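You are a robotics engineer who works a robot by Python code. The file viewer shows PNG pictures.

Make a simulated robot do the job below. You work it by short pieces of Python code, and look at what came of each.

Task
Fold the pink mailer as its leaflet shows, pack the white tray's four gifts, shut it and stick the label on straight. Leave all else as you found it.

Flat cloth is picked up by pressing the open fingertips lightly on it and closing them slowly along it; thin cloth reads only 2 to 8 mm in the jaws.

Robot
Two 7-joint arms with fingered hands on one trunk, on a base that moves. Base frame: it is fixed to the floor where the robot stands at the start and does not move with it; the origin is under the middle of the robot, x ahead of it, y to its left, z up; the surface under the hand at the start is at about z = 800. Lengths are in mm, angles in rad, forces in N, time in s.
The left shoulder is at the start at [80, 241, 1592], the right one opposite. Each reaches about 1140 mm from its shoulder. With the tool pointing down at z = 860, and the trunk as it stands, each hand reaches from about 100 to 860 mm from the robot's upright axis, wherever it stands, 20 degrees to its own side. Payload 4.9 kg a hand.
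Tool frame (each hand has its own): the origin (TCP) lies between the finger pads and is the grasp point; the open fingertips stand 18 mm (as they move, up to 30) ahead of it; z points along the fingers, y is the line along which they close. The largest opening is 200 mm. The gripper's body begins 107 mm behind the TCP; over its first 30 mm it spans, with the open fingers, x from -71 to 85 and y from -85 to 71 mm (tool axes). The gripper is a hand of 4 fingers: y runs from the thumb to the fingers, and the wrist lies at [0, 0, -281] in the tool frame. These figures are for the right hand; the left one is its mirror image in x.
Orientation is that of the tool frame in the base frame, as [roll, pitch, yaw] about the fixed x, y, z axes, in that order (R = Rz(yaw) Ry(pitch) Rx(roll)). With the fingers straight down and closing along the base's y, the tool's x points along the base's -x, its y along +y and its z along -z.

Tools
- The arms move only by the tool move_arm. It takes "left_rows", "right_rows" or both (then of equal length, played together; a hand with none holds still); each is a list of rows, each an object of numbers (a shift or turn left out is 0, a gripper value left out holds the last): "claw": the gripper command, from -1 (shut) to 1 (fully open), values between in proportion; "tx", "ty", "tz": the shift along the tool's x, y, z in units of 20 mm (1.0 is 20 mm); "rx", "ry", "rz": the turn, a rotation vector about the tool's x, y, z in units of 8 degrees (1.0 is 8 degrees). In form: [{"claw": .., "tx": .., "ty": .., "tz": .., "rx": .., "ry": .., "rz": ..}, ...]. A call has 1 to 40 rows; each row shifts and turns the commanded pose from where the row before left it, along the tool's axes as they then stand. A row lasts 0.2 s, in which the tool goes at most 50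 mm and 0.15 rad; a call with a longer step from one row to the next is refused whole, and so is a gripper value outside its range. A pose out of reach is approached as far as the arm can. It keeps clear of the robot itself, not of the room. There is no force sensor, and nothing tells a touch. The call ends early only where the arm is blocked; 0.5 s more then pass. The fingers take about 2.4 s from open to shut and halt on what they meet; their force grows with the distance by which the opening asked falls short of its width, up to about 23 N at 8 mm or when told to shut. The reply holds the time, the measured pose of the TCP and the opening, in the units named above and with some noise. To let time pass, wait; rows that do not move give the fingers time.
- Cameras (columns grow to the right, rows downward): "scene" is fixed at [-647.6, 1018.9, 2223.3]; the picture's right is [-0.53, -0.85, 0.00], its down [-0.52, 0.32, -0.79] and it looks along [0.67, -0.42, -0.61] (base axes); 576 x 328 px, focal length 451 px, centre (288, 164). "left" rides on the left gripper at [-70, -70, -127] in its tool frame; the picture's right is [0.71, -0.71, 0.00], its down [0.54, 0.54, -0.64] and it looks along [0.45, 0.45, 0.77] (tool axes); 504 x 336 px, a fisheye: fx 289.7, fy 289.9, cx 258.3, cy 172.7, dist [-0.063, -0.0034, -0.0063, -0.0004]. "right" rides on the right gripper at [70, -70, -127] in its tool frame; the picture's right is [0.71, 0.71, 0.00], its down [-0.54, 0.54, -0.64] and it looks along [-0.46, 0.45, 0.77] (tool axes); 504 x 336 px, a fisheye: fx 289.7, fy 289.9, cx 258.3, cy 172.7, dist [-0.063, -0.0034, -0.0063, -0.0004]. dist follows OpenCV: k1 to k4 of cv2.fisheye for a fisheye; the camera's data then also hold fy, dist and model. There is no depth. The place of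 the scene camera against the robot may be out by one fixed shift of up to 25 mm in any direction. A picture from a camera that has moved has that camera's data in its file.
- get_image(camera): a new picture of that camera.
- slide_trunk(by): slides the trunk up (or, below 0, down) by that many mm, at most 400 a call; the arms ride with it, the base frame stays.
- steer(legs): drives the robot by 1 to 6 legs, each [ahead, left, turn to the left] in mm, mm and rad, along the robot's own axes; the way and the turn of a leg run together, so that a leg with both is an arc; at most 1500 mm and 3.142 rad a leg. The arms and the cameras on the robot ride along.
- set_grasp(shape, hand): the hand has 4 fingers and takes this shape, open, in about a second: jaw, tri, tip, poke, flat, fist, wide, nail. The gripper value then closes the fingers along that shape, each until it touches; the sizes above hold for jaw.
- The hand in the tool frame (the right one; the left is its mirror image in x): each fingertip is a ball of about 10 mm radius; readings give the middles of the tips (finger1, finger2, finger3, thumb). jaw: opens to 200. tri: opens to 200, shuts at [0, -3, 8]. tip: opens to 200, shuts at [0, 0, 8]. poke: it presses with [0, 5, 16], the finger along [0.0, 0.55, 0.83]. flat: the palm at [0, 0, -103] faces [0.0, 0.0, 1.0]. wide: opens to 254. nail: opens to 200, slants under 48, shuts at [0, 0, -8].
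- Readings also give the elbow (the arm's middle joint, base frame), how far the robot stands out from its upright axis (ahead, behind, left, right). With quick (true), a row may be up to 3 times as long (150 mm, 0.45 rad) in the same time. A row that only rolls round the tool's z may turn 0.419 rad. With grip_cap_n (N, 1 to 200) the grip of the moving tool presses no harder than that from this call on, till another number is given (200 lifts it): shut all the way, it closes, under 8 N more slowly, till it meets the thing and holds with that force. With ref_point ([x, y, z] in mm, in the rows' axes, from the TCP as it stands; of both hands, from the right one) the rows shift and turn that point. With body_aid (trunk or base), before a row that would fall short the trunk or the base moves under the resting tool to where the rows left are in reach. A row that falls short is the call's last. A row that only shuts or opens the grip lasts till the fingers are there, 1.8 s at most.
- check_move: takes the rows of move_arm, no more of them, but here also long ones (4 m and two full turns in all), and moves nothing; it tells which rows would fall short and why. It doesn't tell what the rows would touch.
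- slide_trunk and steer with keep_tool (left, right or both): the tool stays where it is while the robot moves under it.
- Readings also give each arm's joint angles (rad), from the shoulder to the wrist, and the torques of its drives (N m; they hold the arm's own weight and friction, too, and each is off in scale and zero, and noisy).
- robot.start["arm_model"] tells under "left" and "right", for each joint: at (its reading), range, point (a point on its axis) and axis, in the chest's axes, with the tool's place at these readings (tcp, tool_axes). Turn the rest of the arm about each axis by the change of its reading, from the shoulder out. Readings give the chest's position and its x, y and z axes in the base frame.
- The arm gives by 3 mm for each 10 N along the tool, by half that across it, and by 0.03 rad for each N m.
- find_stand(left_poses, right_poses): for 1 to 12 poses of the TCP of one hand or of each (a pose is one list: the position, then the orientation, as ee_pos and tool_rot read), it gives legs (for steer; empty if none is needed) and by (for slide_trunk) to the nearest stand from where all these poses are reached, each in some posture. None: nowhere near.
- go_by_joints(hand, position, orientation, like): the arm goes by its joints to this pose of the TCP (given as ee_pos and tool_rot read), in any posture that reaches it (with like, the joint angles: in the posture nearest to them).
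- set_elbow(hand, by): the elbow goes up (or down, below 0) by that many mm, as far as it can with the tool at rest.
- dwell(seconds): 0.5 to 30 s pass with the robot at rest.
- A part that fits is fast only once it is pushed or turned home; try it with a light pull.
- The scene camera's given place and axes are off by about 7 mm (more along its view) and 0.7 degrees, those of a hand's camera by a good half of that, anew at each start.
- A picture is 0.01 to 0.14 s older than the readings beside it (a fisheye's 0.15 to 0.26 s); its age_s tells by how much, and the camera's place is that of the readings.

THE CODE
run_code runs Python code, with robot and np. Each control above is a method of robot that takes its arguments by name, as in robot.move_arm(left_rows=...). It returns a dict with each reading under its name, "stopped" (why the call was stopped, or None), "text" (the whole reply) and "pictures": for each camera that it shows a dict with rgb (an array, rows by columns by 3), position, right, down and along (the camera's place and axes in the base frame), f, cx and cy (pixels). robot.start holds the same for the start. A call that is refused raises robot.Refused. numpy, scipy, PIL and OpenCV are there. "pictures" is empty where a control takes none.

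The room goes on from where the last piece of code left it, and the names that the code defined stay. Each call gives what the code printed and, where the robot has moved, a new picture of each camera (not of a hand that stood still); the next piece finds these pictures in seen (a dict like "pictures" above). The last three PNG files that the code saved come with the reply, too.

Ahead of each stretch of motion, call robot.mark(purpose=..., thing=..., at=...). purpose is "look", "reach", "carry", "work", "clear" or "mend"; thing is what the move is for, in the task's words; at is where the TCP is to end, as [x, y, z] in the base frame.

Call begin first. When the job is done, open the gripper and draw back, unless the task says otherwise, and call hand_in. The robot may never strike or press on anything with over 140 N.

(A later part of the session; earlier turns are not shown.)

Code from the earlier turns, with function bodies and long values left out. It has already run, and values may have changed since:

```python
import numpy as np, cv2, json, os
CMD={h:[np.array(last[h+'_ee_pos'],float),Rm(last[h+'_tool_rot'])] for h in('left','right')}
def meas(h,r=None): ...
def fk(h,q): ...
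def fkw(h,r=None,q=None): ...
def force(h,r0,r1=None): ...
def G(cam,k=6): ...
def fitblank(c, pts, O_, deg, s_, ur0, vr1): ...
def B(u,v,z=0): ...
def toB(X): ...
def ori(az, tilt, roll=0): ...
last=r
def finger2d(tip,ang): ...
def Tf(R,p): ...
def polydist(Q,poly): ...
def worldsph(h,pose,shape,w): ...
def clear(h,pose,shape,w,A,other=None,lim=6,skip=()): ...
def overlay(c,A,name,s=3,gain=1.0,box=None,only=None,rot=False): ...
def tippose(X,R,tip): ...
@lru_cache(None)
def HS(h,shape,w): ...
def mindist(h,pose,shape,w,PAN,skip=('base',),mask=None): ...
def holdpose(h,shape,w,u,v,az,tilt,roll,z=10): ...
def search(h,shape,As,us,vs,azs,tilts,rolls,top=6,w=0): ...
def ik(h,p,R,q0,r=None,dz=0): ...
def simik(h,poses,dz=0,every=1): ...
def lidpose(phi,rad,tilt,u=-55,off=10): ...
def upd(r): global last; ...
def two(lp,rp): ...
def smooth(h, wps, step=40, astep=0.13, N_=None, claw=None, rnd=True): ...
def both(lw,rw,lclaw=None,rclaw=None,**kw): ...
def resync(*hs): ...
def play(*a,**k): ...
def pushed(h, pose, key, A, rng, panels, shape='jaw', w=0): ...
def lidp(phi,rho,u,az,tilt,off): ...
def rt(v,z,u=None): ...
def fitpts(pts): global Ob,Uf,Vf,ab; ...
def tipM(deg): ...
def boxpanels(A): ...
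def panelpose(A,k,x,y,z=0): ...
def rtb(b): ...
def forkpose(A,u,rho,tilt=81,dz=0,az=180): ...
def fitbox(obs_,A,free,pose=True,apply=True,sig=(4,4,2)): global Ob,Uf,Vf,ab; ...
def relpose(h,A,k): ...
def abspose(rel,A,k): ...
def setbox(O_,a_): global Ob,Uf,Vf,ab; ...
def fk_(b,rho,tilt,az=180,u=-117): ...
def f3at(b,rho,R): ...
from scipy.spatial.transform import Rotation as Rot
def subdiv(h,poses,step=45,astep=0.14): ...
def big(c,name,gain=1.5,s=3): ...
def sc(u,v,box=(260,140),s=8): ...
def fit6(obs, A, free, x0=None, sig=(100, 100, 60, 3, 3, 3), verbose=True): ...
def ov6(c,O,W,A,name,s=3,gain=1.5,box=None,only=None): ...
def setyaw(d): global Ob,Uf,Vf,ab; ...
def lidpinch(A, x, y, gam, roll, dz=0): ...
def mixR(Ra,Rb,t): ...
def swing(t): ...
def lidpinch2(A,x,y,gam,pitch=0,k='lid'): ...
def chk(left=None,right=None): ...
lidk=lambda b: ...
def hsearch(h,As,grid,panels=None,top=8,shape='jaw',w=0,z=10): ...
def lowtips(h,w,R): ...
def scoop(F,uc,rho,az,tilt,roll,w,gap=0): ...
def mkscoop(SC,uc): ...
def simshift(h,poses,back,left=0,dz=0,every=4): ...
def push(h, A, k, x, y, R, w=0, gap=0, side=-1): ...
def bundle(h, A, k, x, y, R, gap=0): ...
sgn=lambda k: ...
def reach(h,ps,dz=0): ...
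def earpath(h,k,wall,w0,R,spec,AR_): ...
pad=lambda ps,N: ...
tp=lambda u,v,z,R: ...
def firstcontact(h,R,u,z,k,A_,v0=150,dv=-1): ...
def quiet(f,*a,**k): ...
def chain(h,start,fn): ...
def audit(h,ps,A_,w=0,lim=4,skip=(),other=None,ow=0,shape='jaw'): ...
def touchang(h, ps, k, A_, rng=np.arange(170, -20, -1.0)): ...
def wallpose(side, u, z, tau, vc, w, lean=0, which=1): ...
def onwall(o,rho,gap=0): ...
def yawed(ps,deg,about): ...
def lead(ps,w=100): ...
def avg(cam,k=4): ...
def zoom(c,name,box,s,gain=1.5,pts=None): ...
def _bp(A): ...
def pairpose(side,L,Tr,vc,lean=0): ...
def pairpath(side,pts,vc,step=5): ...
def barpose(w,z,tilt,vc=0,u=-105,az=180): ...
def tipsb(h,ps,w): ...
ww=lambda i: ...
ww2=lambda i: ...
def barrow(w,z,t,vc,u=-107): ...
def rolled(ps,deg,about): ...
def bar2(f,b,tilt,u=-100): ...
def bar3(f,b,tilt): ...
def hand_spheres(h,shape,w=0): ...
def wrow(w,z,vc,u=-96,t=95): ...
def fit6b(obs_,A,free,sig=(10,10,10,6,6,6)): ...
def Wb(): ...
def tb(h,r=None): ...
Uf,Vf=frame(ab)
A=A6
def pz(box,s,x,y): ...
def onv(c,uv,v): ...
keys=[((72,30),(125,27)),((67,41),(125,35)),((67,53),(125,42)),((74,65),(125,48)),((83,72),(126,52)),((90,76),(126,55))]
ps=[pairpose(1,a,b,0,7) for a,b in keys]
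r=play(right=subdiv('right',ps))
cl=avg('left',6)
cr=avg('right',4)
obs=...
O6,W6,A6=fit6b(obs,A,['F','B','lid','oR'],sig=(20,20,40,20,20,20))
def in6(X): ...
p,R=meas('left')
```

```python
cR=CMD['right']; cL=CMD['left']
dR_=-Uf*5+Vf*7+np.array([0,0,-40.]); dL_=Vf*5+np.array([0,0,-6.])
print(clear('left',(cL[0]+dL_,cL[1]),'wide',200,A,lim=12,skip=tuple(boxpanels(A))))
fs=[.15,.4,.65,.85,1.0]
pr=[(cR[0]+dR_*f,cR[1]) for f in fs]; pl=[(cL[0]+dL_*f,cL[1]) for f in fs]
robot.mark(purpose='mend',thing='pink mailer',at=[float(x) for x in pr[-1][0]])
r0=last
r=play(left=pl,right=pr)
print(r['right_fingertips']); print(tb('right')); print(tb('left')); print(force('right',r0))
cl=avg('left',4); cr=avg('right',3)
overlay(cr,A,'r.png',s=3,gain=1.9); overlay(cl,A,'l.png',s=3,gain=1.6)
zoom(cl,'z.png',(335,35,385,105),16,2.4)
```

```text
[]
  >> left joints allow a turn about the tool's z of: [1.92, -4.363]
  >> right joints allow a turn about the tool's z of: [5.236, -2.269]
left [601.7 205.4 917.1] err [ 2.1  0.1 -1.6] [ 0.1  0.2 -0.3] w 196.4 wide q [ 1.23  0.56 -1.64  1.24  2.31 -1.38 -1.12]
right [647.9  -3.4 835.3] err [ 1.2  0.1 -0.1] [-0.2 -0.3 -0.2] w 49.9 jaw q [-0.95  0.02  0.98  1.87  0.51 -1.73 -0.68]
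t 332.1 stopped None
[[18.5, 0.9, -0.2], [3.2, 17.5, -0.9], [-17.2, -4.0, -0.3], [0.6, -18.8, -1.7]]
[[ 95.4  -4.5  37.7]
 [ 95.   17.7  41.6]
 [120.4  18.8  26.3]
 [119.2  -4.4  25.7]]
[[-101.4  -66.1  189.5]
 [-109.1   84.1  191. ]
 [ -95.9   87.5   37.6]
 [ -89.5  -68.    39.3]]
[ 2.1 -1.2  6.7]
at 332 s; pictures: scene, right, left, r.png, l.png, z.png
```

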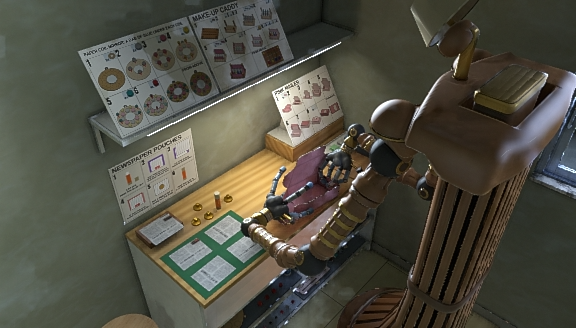

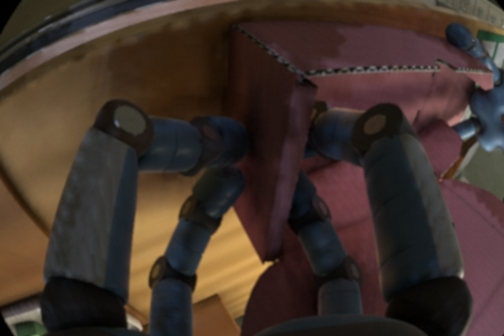

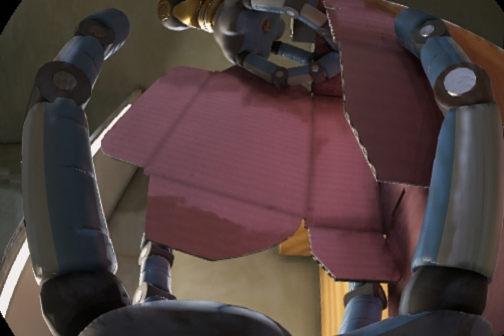

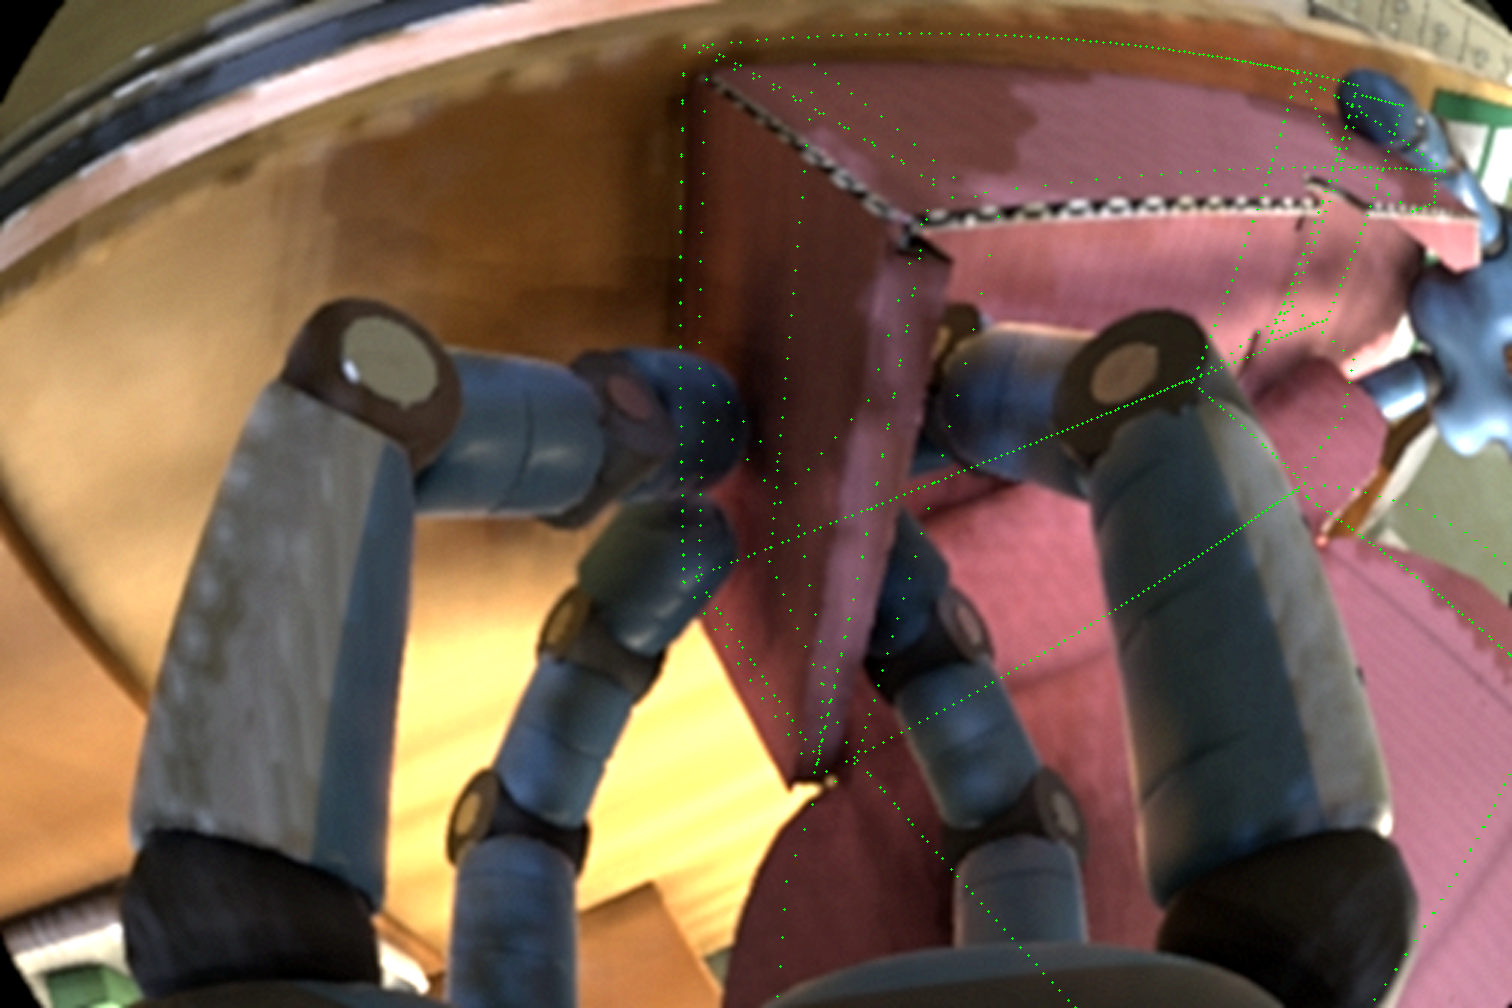

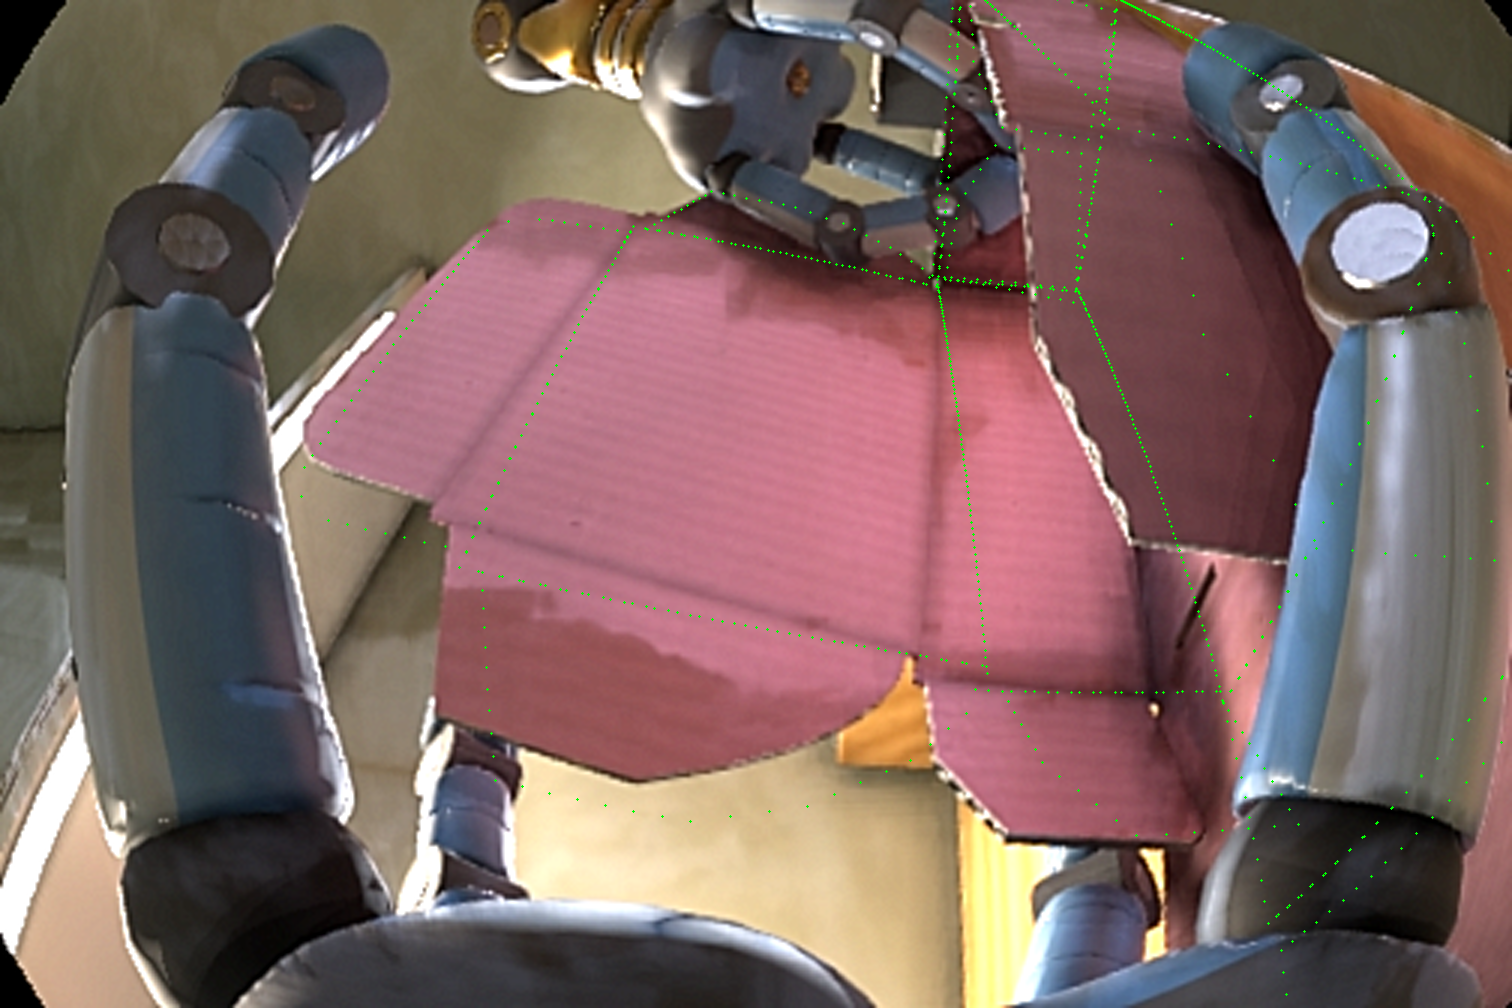

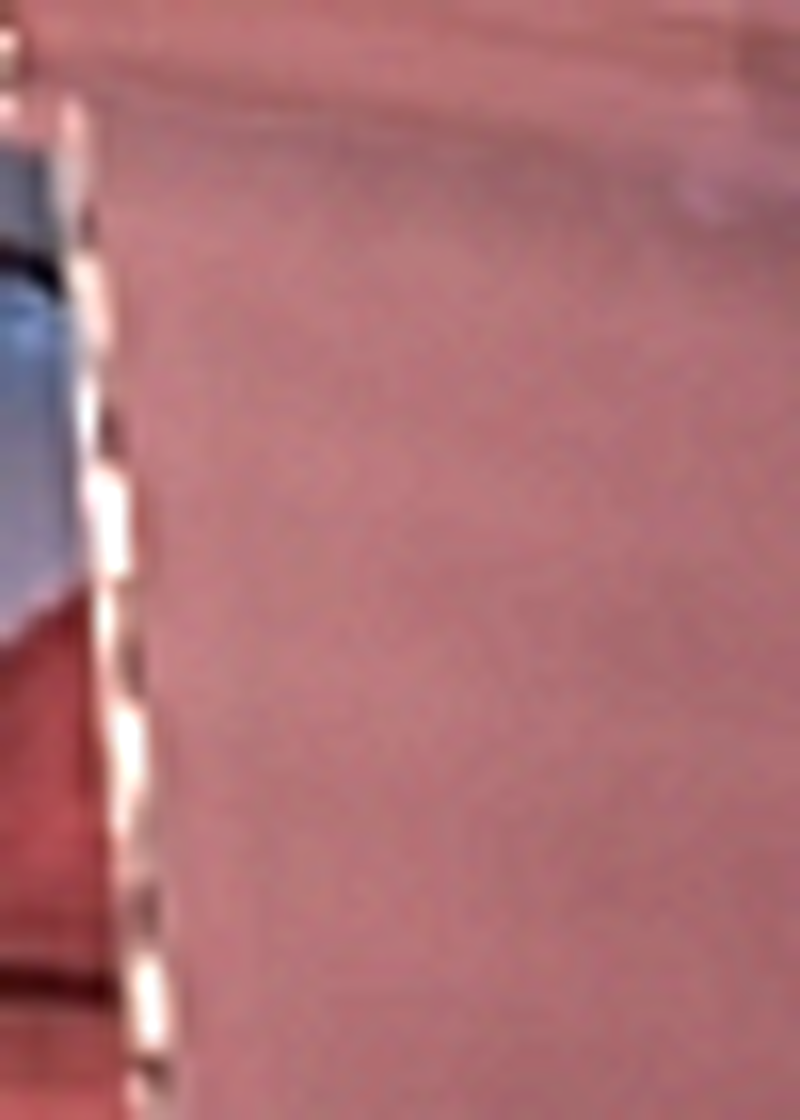

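```python
obs=[(cr,('oR',68,0),(712,80)),(cr,('oR',68,62.5),(905,226)),(cr,('oR',-68,62.5),(800,783)),(cr,('base',-102.4,21.5),(1259,333)),(cr,('base',-102.4,-21.5),(1298,230)),(cr,('lid',-98.5,0),(1322,542)),(cr,('F',106,63.5),(1478,222)),
     (cl,('lid',-98.5,0),(912,655)),(cl,('lid',-98.5,130),(434,520)),(cl,('B',-106,0),(1155,708)),(cl,('F',106,63.5),(1008,125)),(cl,('base',-102.4,49),(1180,648)),(cl,('base',-102.4,21.5),(1213,567))]
O6,W6,A6=fit6b(obs,A,['F','B','lid','oR'],sig=(20,20,40,20,20,20))
p,R=meas('right'); print(in6(p+np.array(last['right_fingertips'])@R.T).round(1))
p,R=meas('left'); print(in6(p+np.array(last['left_fingertips'])@R.T).round(1))
print('right base',toB(O6+W6@[109.5,-67,0]).round(1),toB(O6+W6@[109.5,67,0]).round(1), 'left edge',toB(O6+W6@[-109.5,0,0]).round(1))
ov6(cr,O6,W6,A6,'r.png',gain=2.2)
```

```text
d [-1.5  6.   9.3 -0.2  5.3 -0.3] {'F': 90.0, 'B': 90.6, 'lid': 11.7, 'oR': 92.1} rms 1.6 [-3.1, -1.4, 0.3, -0.4, -0.1, 0.4, -1.5, -2.5, -1.5, -1.3, -2.2, -2.1, 1.4, -1.1, -0.2, 1.4, -2.3, 0.3, -1.4, 0.2, -3.2, 1.2, -2.0, 1.2, -0.7, 1.7]
[[ 93.9 -10.2  37.1]
 [ 93.1  12.1  41. ]
 [119.8  13.3  28.1]
 [118.7  -9.9  27.3]]
[[-115.6  -73.1  170.1]
 [-124.1   77.1  171.3]
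 [ -97.    81.    19.8]
 [ -90.   -74.5   21.6]]
right base [107.2 -61.5  -0.5] [107.8  72.5  -0.9] left edge [-110.5    6.5   19.4]
at 332 s; pictures: r.png
```

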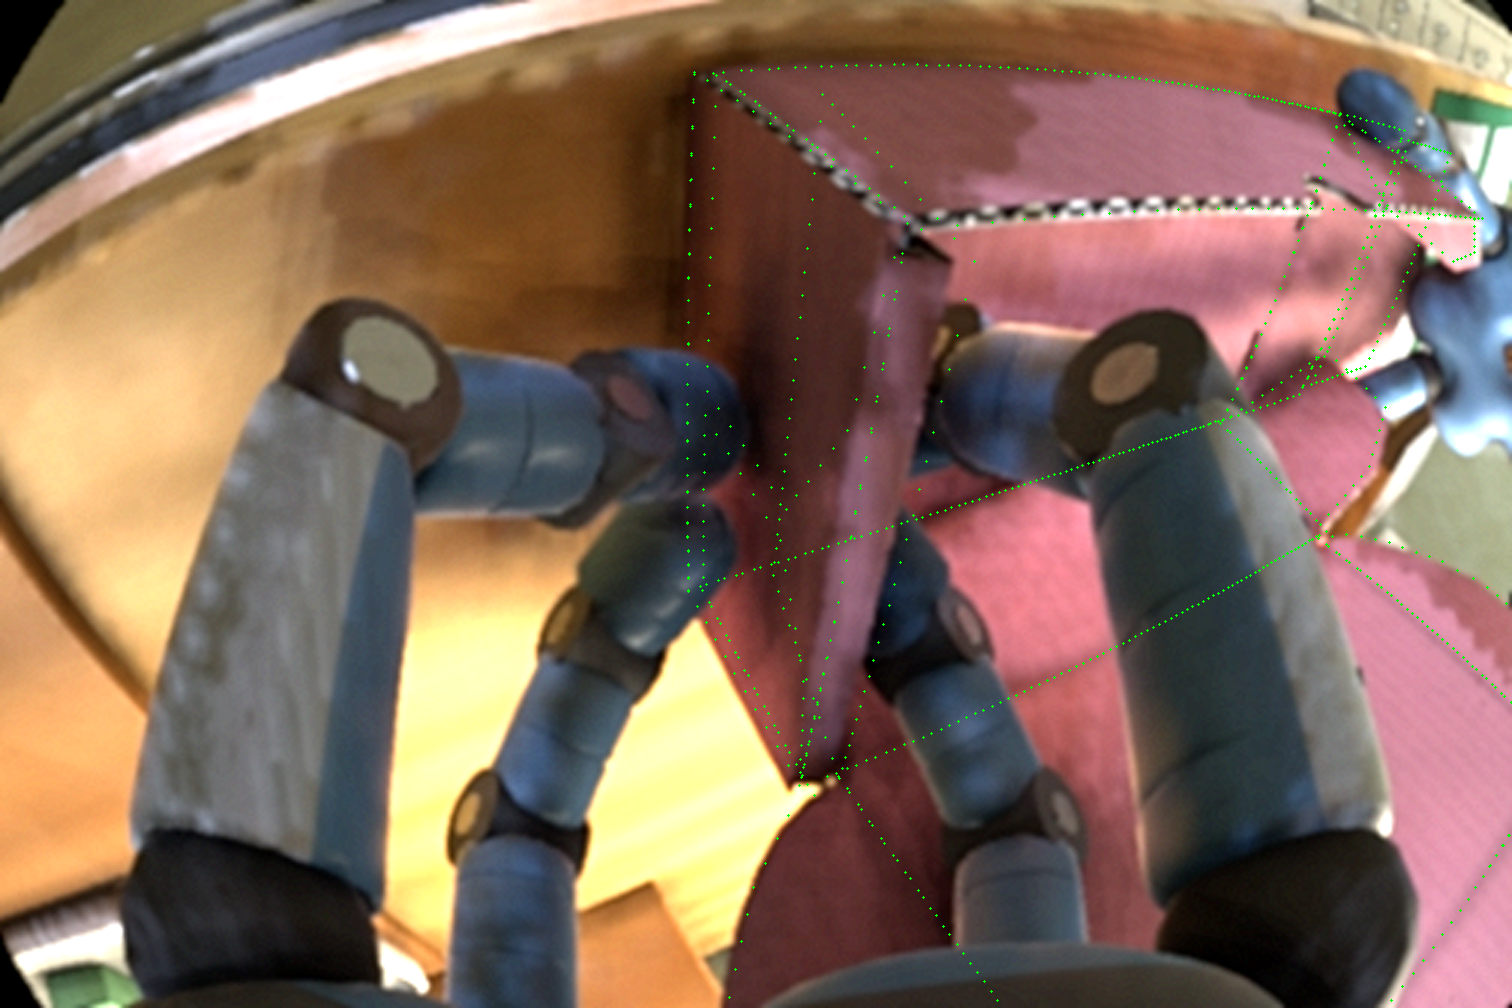

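```python
cR=CMD['right']
piv=B(107,6,33)
def about(ps,piv,axis,deg,sh=0):
    Q=Rot.from_rotvec(np.asarray(axis)*np.radians(deg)).as_matrix(); return (piv+Q@(ps[0]-piv)+sh,Q@ps[1])
pr=[about(cR,piv,Vf,-a,np.array([0,0,-d])-Uf*du) for a,d,du in [(3,0.5,1.2),(6,1,2.5),(10,2.5,2.5),(14,4,2.5)]]
print(np.degrees(np.arctan2(-(pr[-1][1][:,2]@Uf),-pr[-1][1][2,2])))
robot.mark(purpose='work',thing='right inner wall tabs of the pink mailer',at=[float(x) for x in pr[-1][0]])
r=play(right=pr)
print(r['right_fingertips']); print(tb('right')); print(tb('left')); print(force('right',r0))
cl=avg('left',4); cr=avg('right',3)
overlay(cr,None,'r.png',s=3,gain=1.9); overlay(cl,None,'l.png',s=3,gain=1.6)
zoom(cl,'z.png',(335,35,385,105),16,2.4)
```

```text
16.443352810150593
  >> right joints allow a turn about the tool's z of: [5.236, -2.269]
left [601.6 205.5 917.3] err [ 2.   0.2 -1.4] [-0.1 -0.1  0.1] w 196.9 wide q [ 1.23  0.56 -1.64  1.24  2.31 -1.38 -1.13]
right [647.    1.3 834.7] err [0.8 2.5 3.2] [ 0.4 -0.5 -0.1] w 49.8 jaw q [-1.08  0.07  0.99  1.9   0.22 -1.78 -0.65]
t 333.3 stopped None
[[16.9, 2.7, -1.4], [4.1, 15.0, -1.7], [-16.2, -4.2, -2.0], [-0.5, -18.3, -1.4]]
[[ 89.8  -2.2  35.6]
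 [ 89.8  15.4  38.1]
 [116.6  17.9  30.7]
 [115.9  -3.   27.7]]
[[-101.3  -66.4  189.5]
 [-110.1   83.8  191.4]
 [ -95.9   87.6   36.7]
 [ -87.7  -69.4   39.3]]
[ 0.1  2.2 10.7]
at 333 s; pictures: scene, right, r.png, l.png, z.png
```

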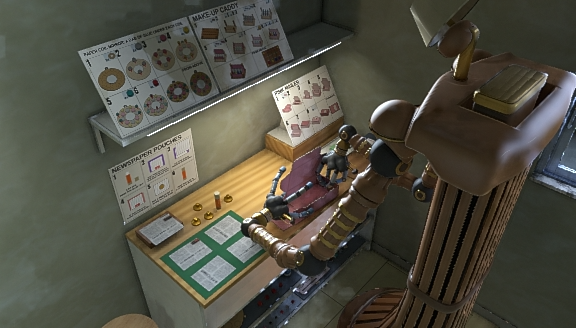

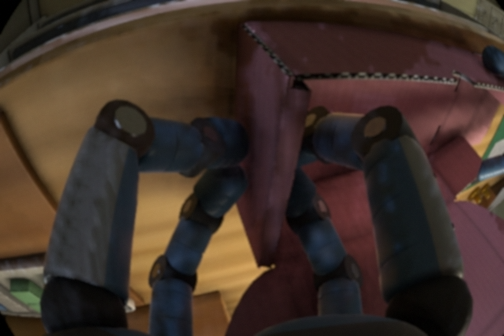

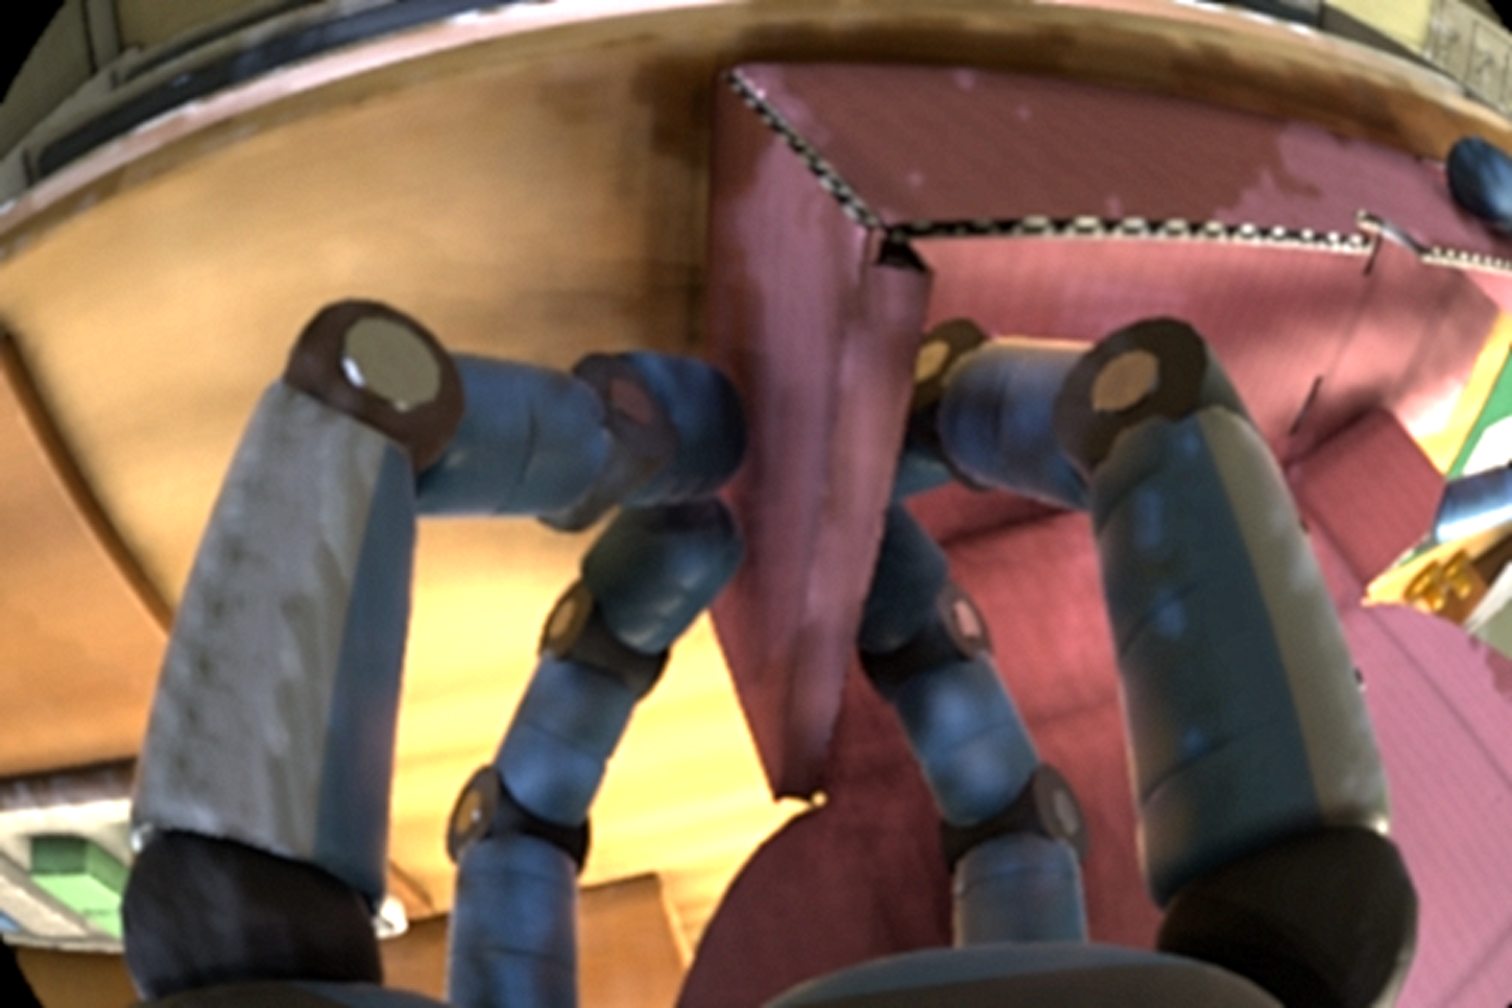

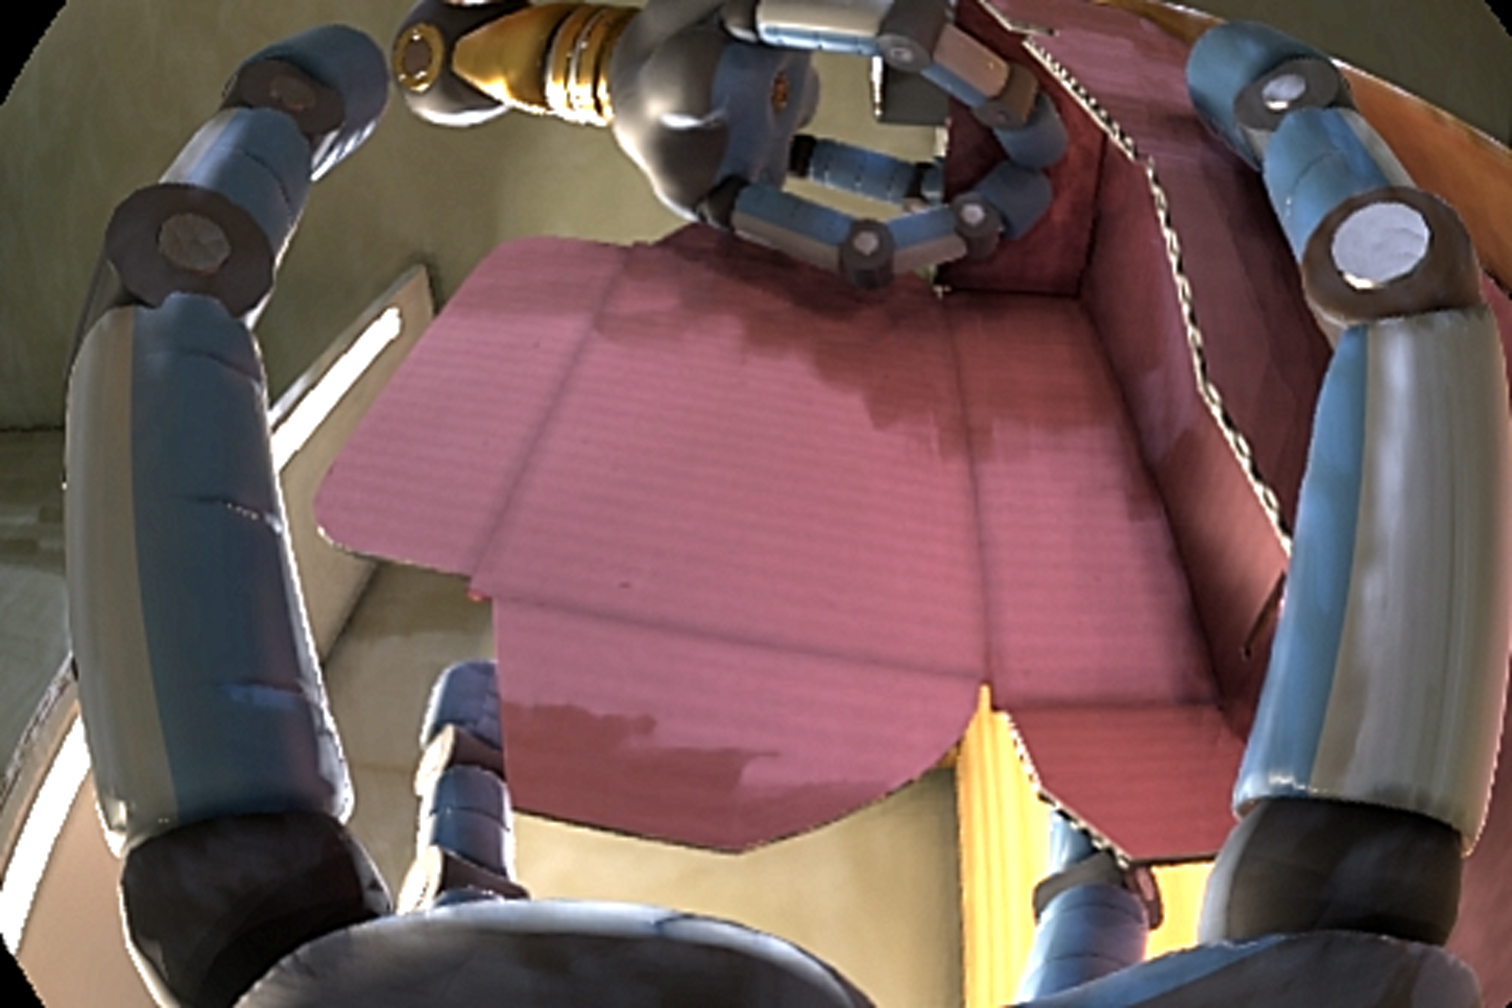

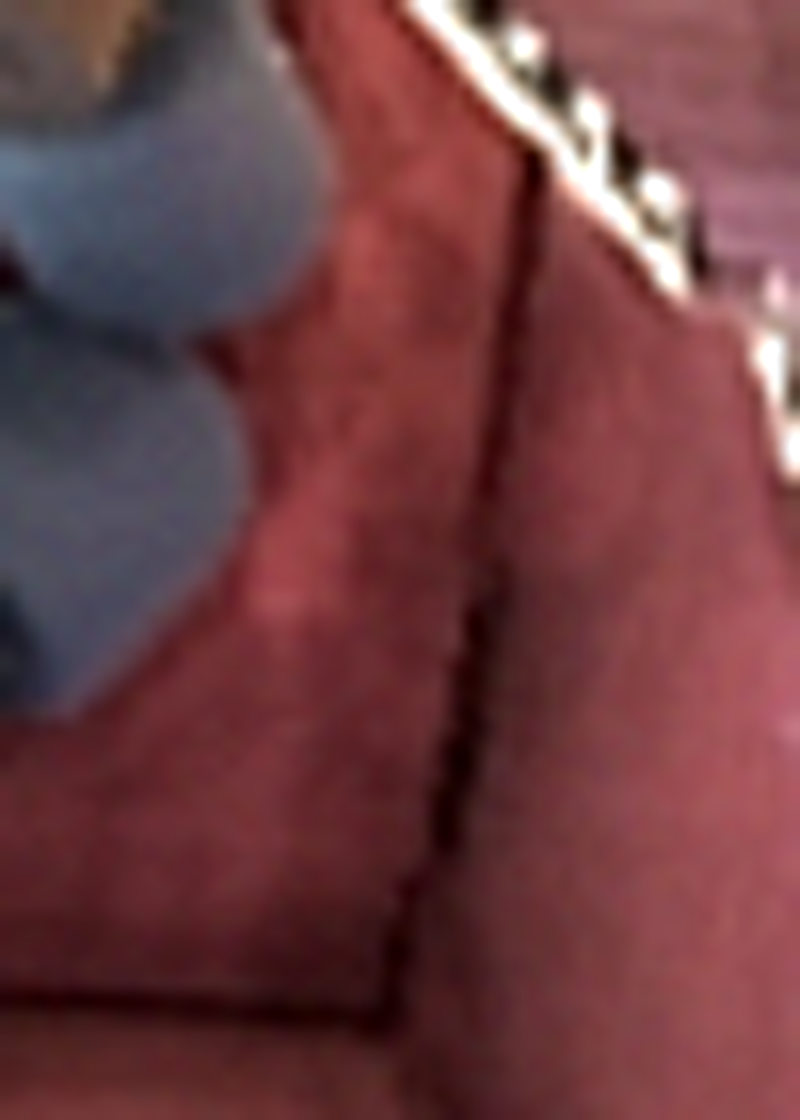

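```python
cR=CMD['right']
piv=B(103,7,33)
pr=[about(cR,piv,Vf,-a,np.array([0,0,-d])) for a,d in [(4,1),(8,2),(12,3),(16,4),(20,4.5)]]
print(chk(None,pr)[:60])
r=play(right=pr)
print(r['right_fingertips']); print(tb('right')); print(force('right',r0))
cl=avg('left',4); cr=avg('right',3)
overlay(cr,None,'r.png',s=3,gain=1.9)
zoom(cl,'z.png',(335,35,385,105),16,2.4)
```

```text
every row is in reach
right fingertips at the last pose, as 
  >> right joints allow a turn about the tool's z of: [4.887, -2.443]
left [601.9 205.  916.9] err [ 2.3 -0.3 -1.8] [-0.1 -0.1 -0. ] w 197.0 wide q [ 1.23  0.55 -1.64  1.24  2.31 -1.38 -1.13]
right [6.467e+02 6.000e-01 8.294e+02] err [0.2 3.2 1.6] [ 0.6 -0.3 -0. ] w 49.5 jaw q [-1.1   0.15  0.86  1.85 -0.2  -1.84 -0.63]
t 334.7 stopped None
[[15.2, 3.1, -2.4], [1.7, 14.4, -2.9], [-14.5, -4.1, -3.3], [-0.5, -18.3, -1.4]]
[[ 90.6  -1.2  27.1]
 [ 91.   16.2  29.6]
 [115.5  16.1  31.3]
 [117.1  -3.5  27.2]]
[-2.4  1.3  7.2]
at 335 s; pictures: scene, right, r.png, z.png
```

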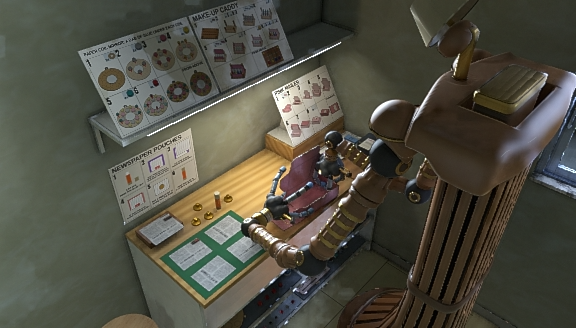

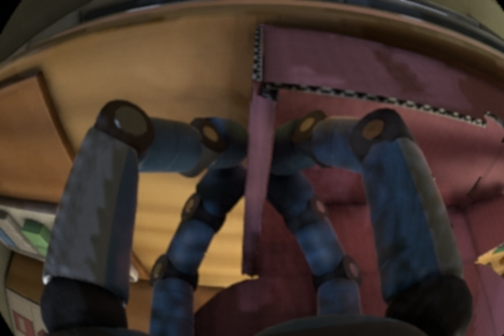

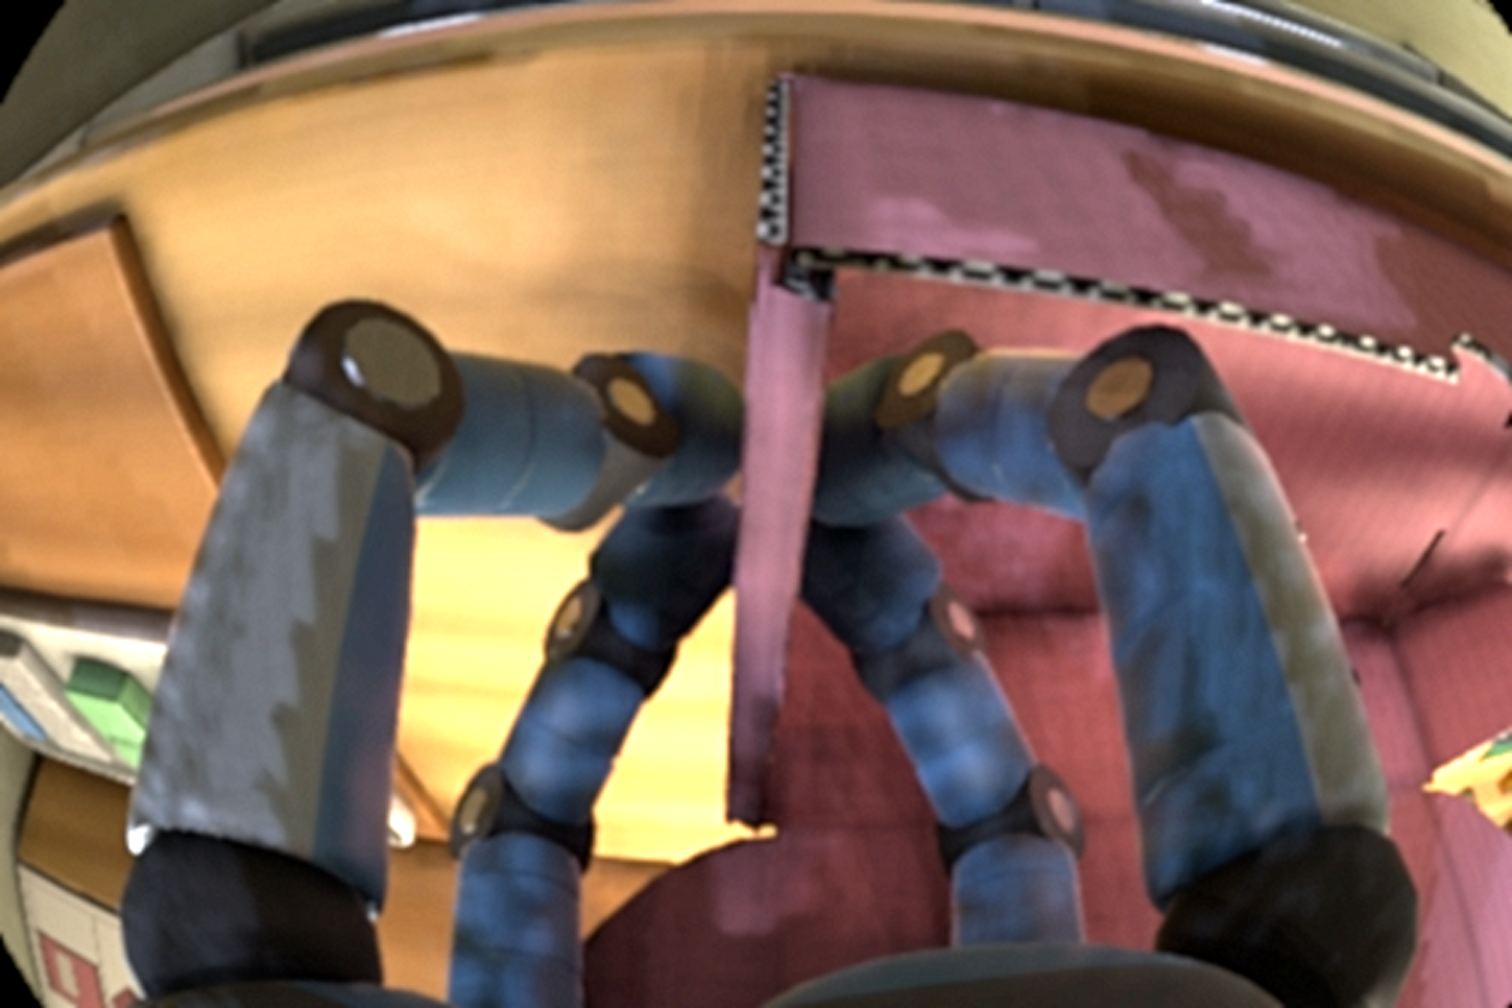

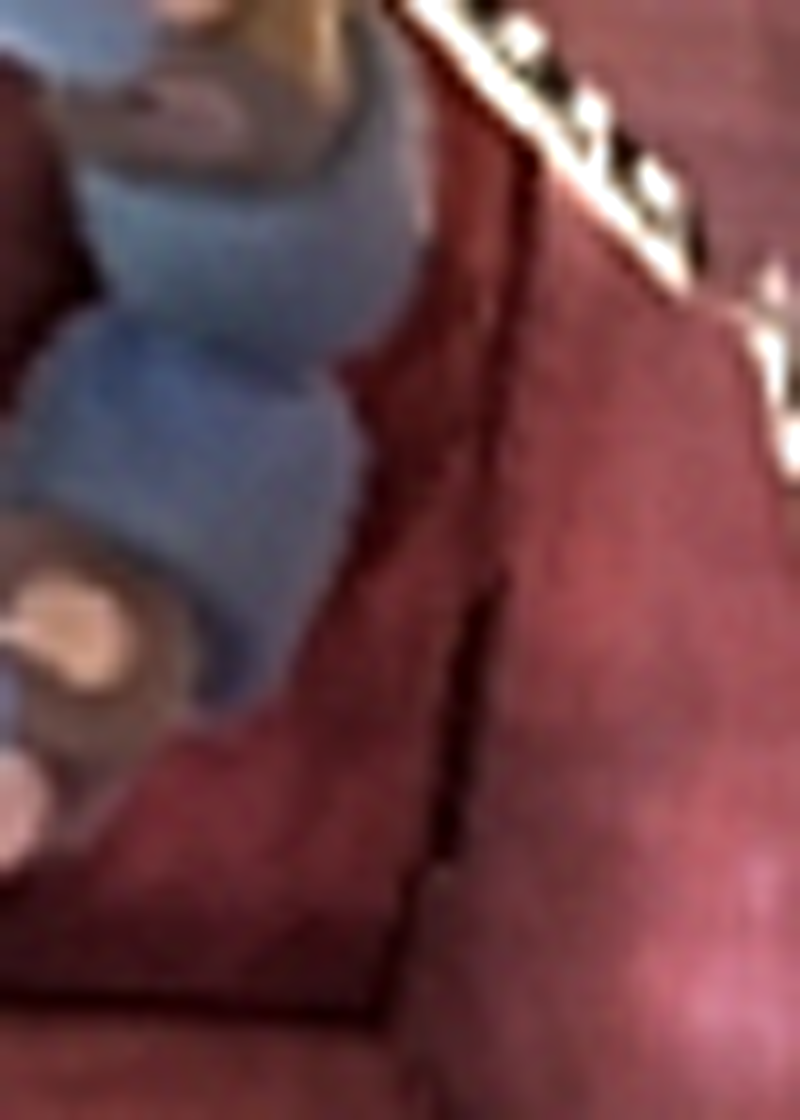

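```python
cR=CMD['right']
robot.mark(purpose='work',thing='right side wall of the pink mailer',at=[float(x) for x in cR[0]])
r=play(right=[(cR[0],cR[1],-1.0)],grip_cap_n=200)
print(r['right_fingertips']); print(tb('right')); print(force('right',r0))
cl=avg('left',3); cr=avg('right',3)
overlay(cr,None,'r.png',s=3,gain=1.9); overlay(cl,None,'l.png',s=3,gain=1.6)
P,names=HS('right','jaw',30); print([(k,P[i].round().tolist()) for i,k in enumerate(names) if k[:2] not in('f1','f2','f3','th')])
```

```text
>> right joints allow a turn about the tool's z of: [4.887, -2.443]
left [601.8 205.  917.2] err [ 2.2 -0.3 -1.5] [-0.1 -0.1 -0. ] w 197.0 wide q [ 1.23  0.55 -1.64  1.24  2.31 -1.38 -1.13]
right [6.467e+02 5.000e-01 8.294e+02] err [0.2 3.1 1.6] [ 0.5 -0.2 -0. ] w 49.5 jaw q [-1.1   0.15  0.86  1.85 -0.2  -1.84 -0.63]
t 335.0 stopped None
[[15.2, 3.1, -2.4], [1.7, 14.4, -2.9], [-14.5, -4.1, -3.3], [-0.5, -18.3, -1.4]]
[[ 90.7  -1.2  27.1]
 [ 91.1  16.2  29.5]
 [115.6  16.1  31.3]
 [117.2  -3.5  27.3]]
[-2.4  1.   6.5]
[('palm', [46.0, 0.0, -128.0, 25.0]), ('palm', [46.0, 0.0, -150.0, 25.0]), ('palm', [40.0, 23.0, -128.0, 25.0]), ('palm', [40.0, 23.0, -150.0, 25.0]), ('palm', [23.0, 40.0, -128.0, 25.0]), ('palm', [23.0, 40.0, -150.0, 25.0]), ('palm', [0.0, 46.0, -128.0, 25.0]), ('palm', [0.0, 46.0, -150.0, 25.0]), ('palm', [-23.0, 40.0, -128.0, 25.0]), ('palm', [-23.0, 40.0, -150.0, 25.0]), ('palm', [-40.0, 23.0, -128.0, 25.0]), ('palm', [-40.0, 23.0, -150.0, 25.0]), ('palm', [-46.0, 0.0, -128.0, 25.0]), ('palm', [-46.0, 0.0, -150.0, 25.0]), ('palm', [-40.0, -23.0, -128.0, 25.0]), ('palm', [-40.0, -23.0, -150.0, 25.0]), ('palm', [-23.0, -40.0, -128.0, 25.0]), ('palm', [-23.0, -40.0, -150.0, 25.0]), ('palm', [-0.0, -46.0, -128.0, 25.0]), ('palm', [-0.0, -46.0, -150.0, 25.0]),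 ('palm', [23.0, -40.0, -128.0, 25.0]), ('palm', [23.0, -40.0, -150.0, 25.0]), ('palm', [40.0, -23.0, -128.0, 25.0]), ('palm', [40.0, -23.0, -150.0, 25.0]), ('palm', [0.0, 0.0, -140.0, 37.0]), ('wrist', [0.0, 0.0, -185.0, 45.0]), ('wrist', [0.0, 0.0, -215.0, 42.0]), ('wrist', [0.0, 0.0, -245.0, 42.0]), ('wrist', [0.0, 0.0, -281.0, 55.0]), ('cam', [74.0, -74.0, -136.0, 20.0]), ('cam', [52.0, -52.0, -170.0, 16.0])]
at 335 s; pictures: scene, r.png, l.png
```

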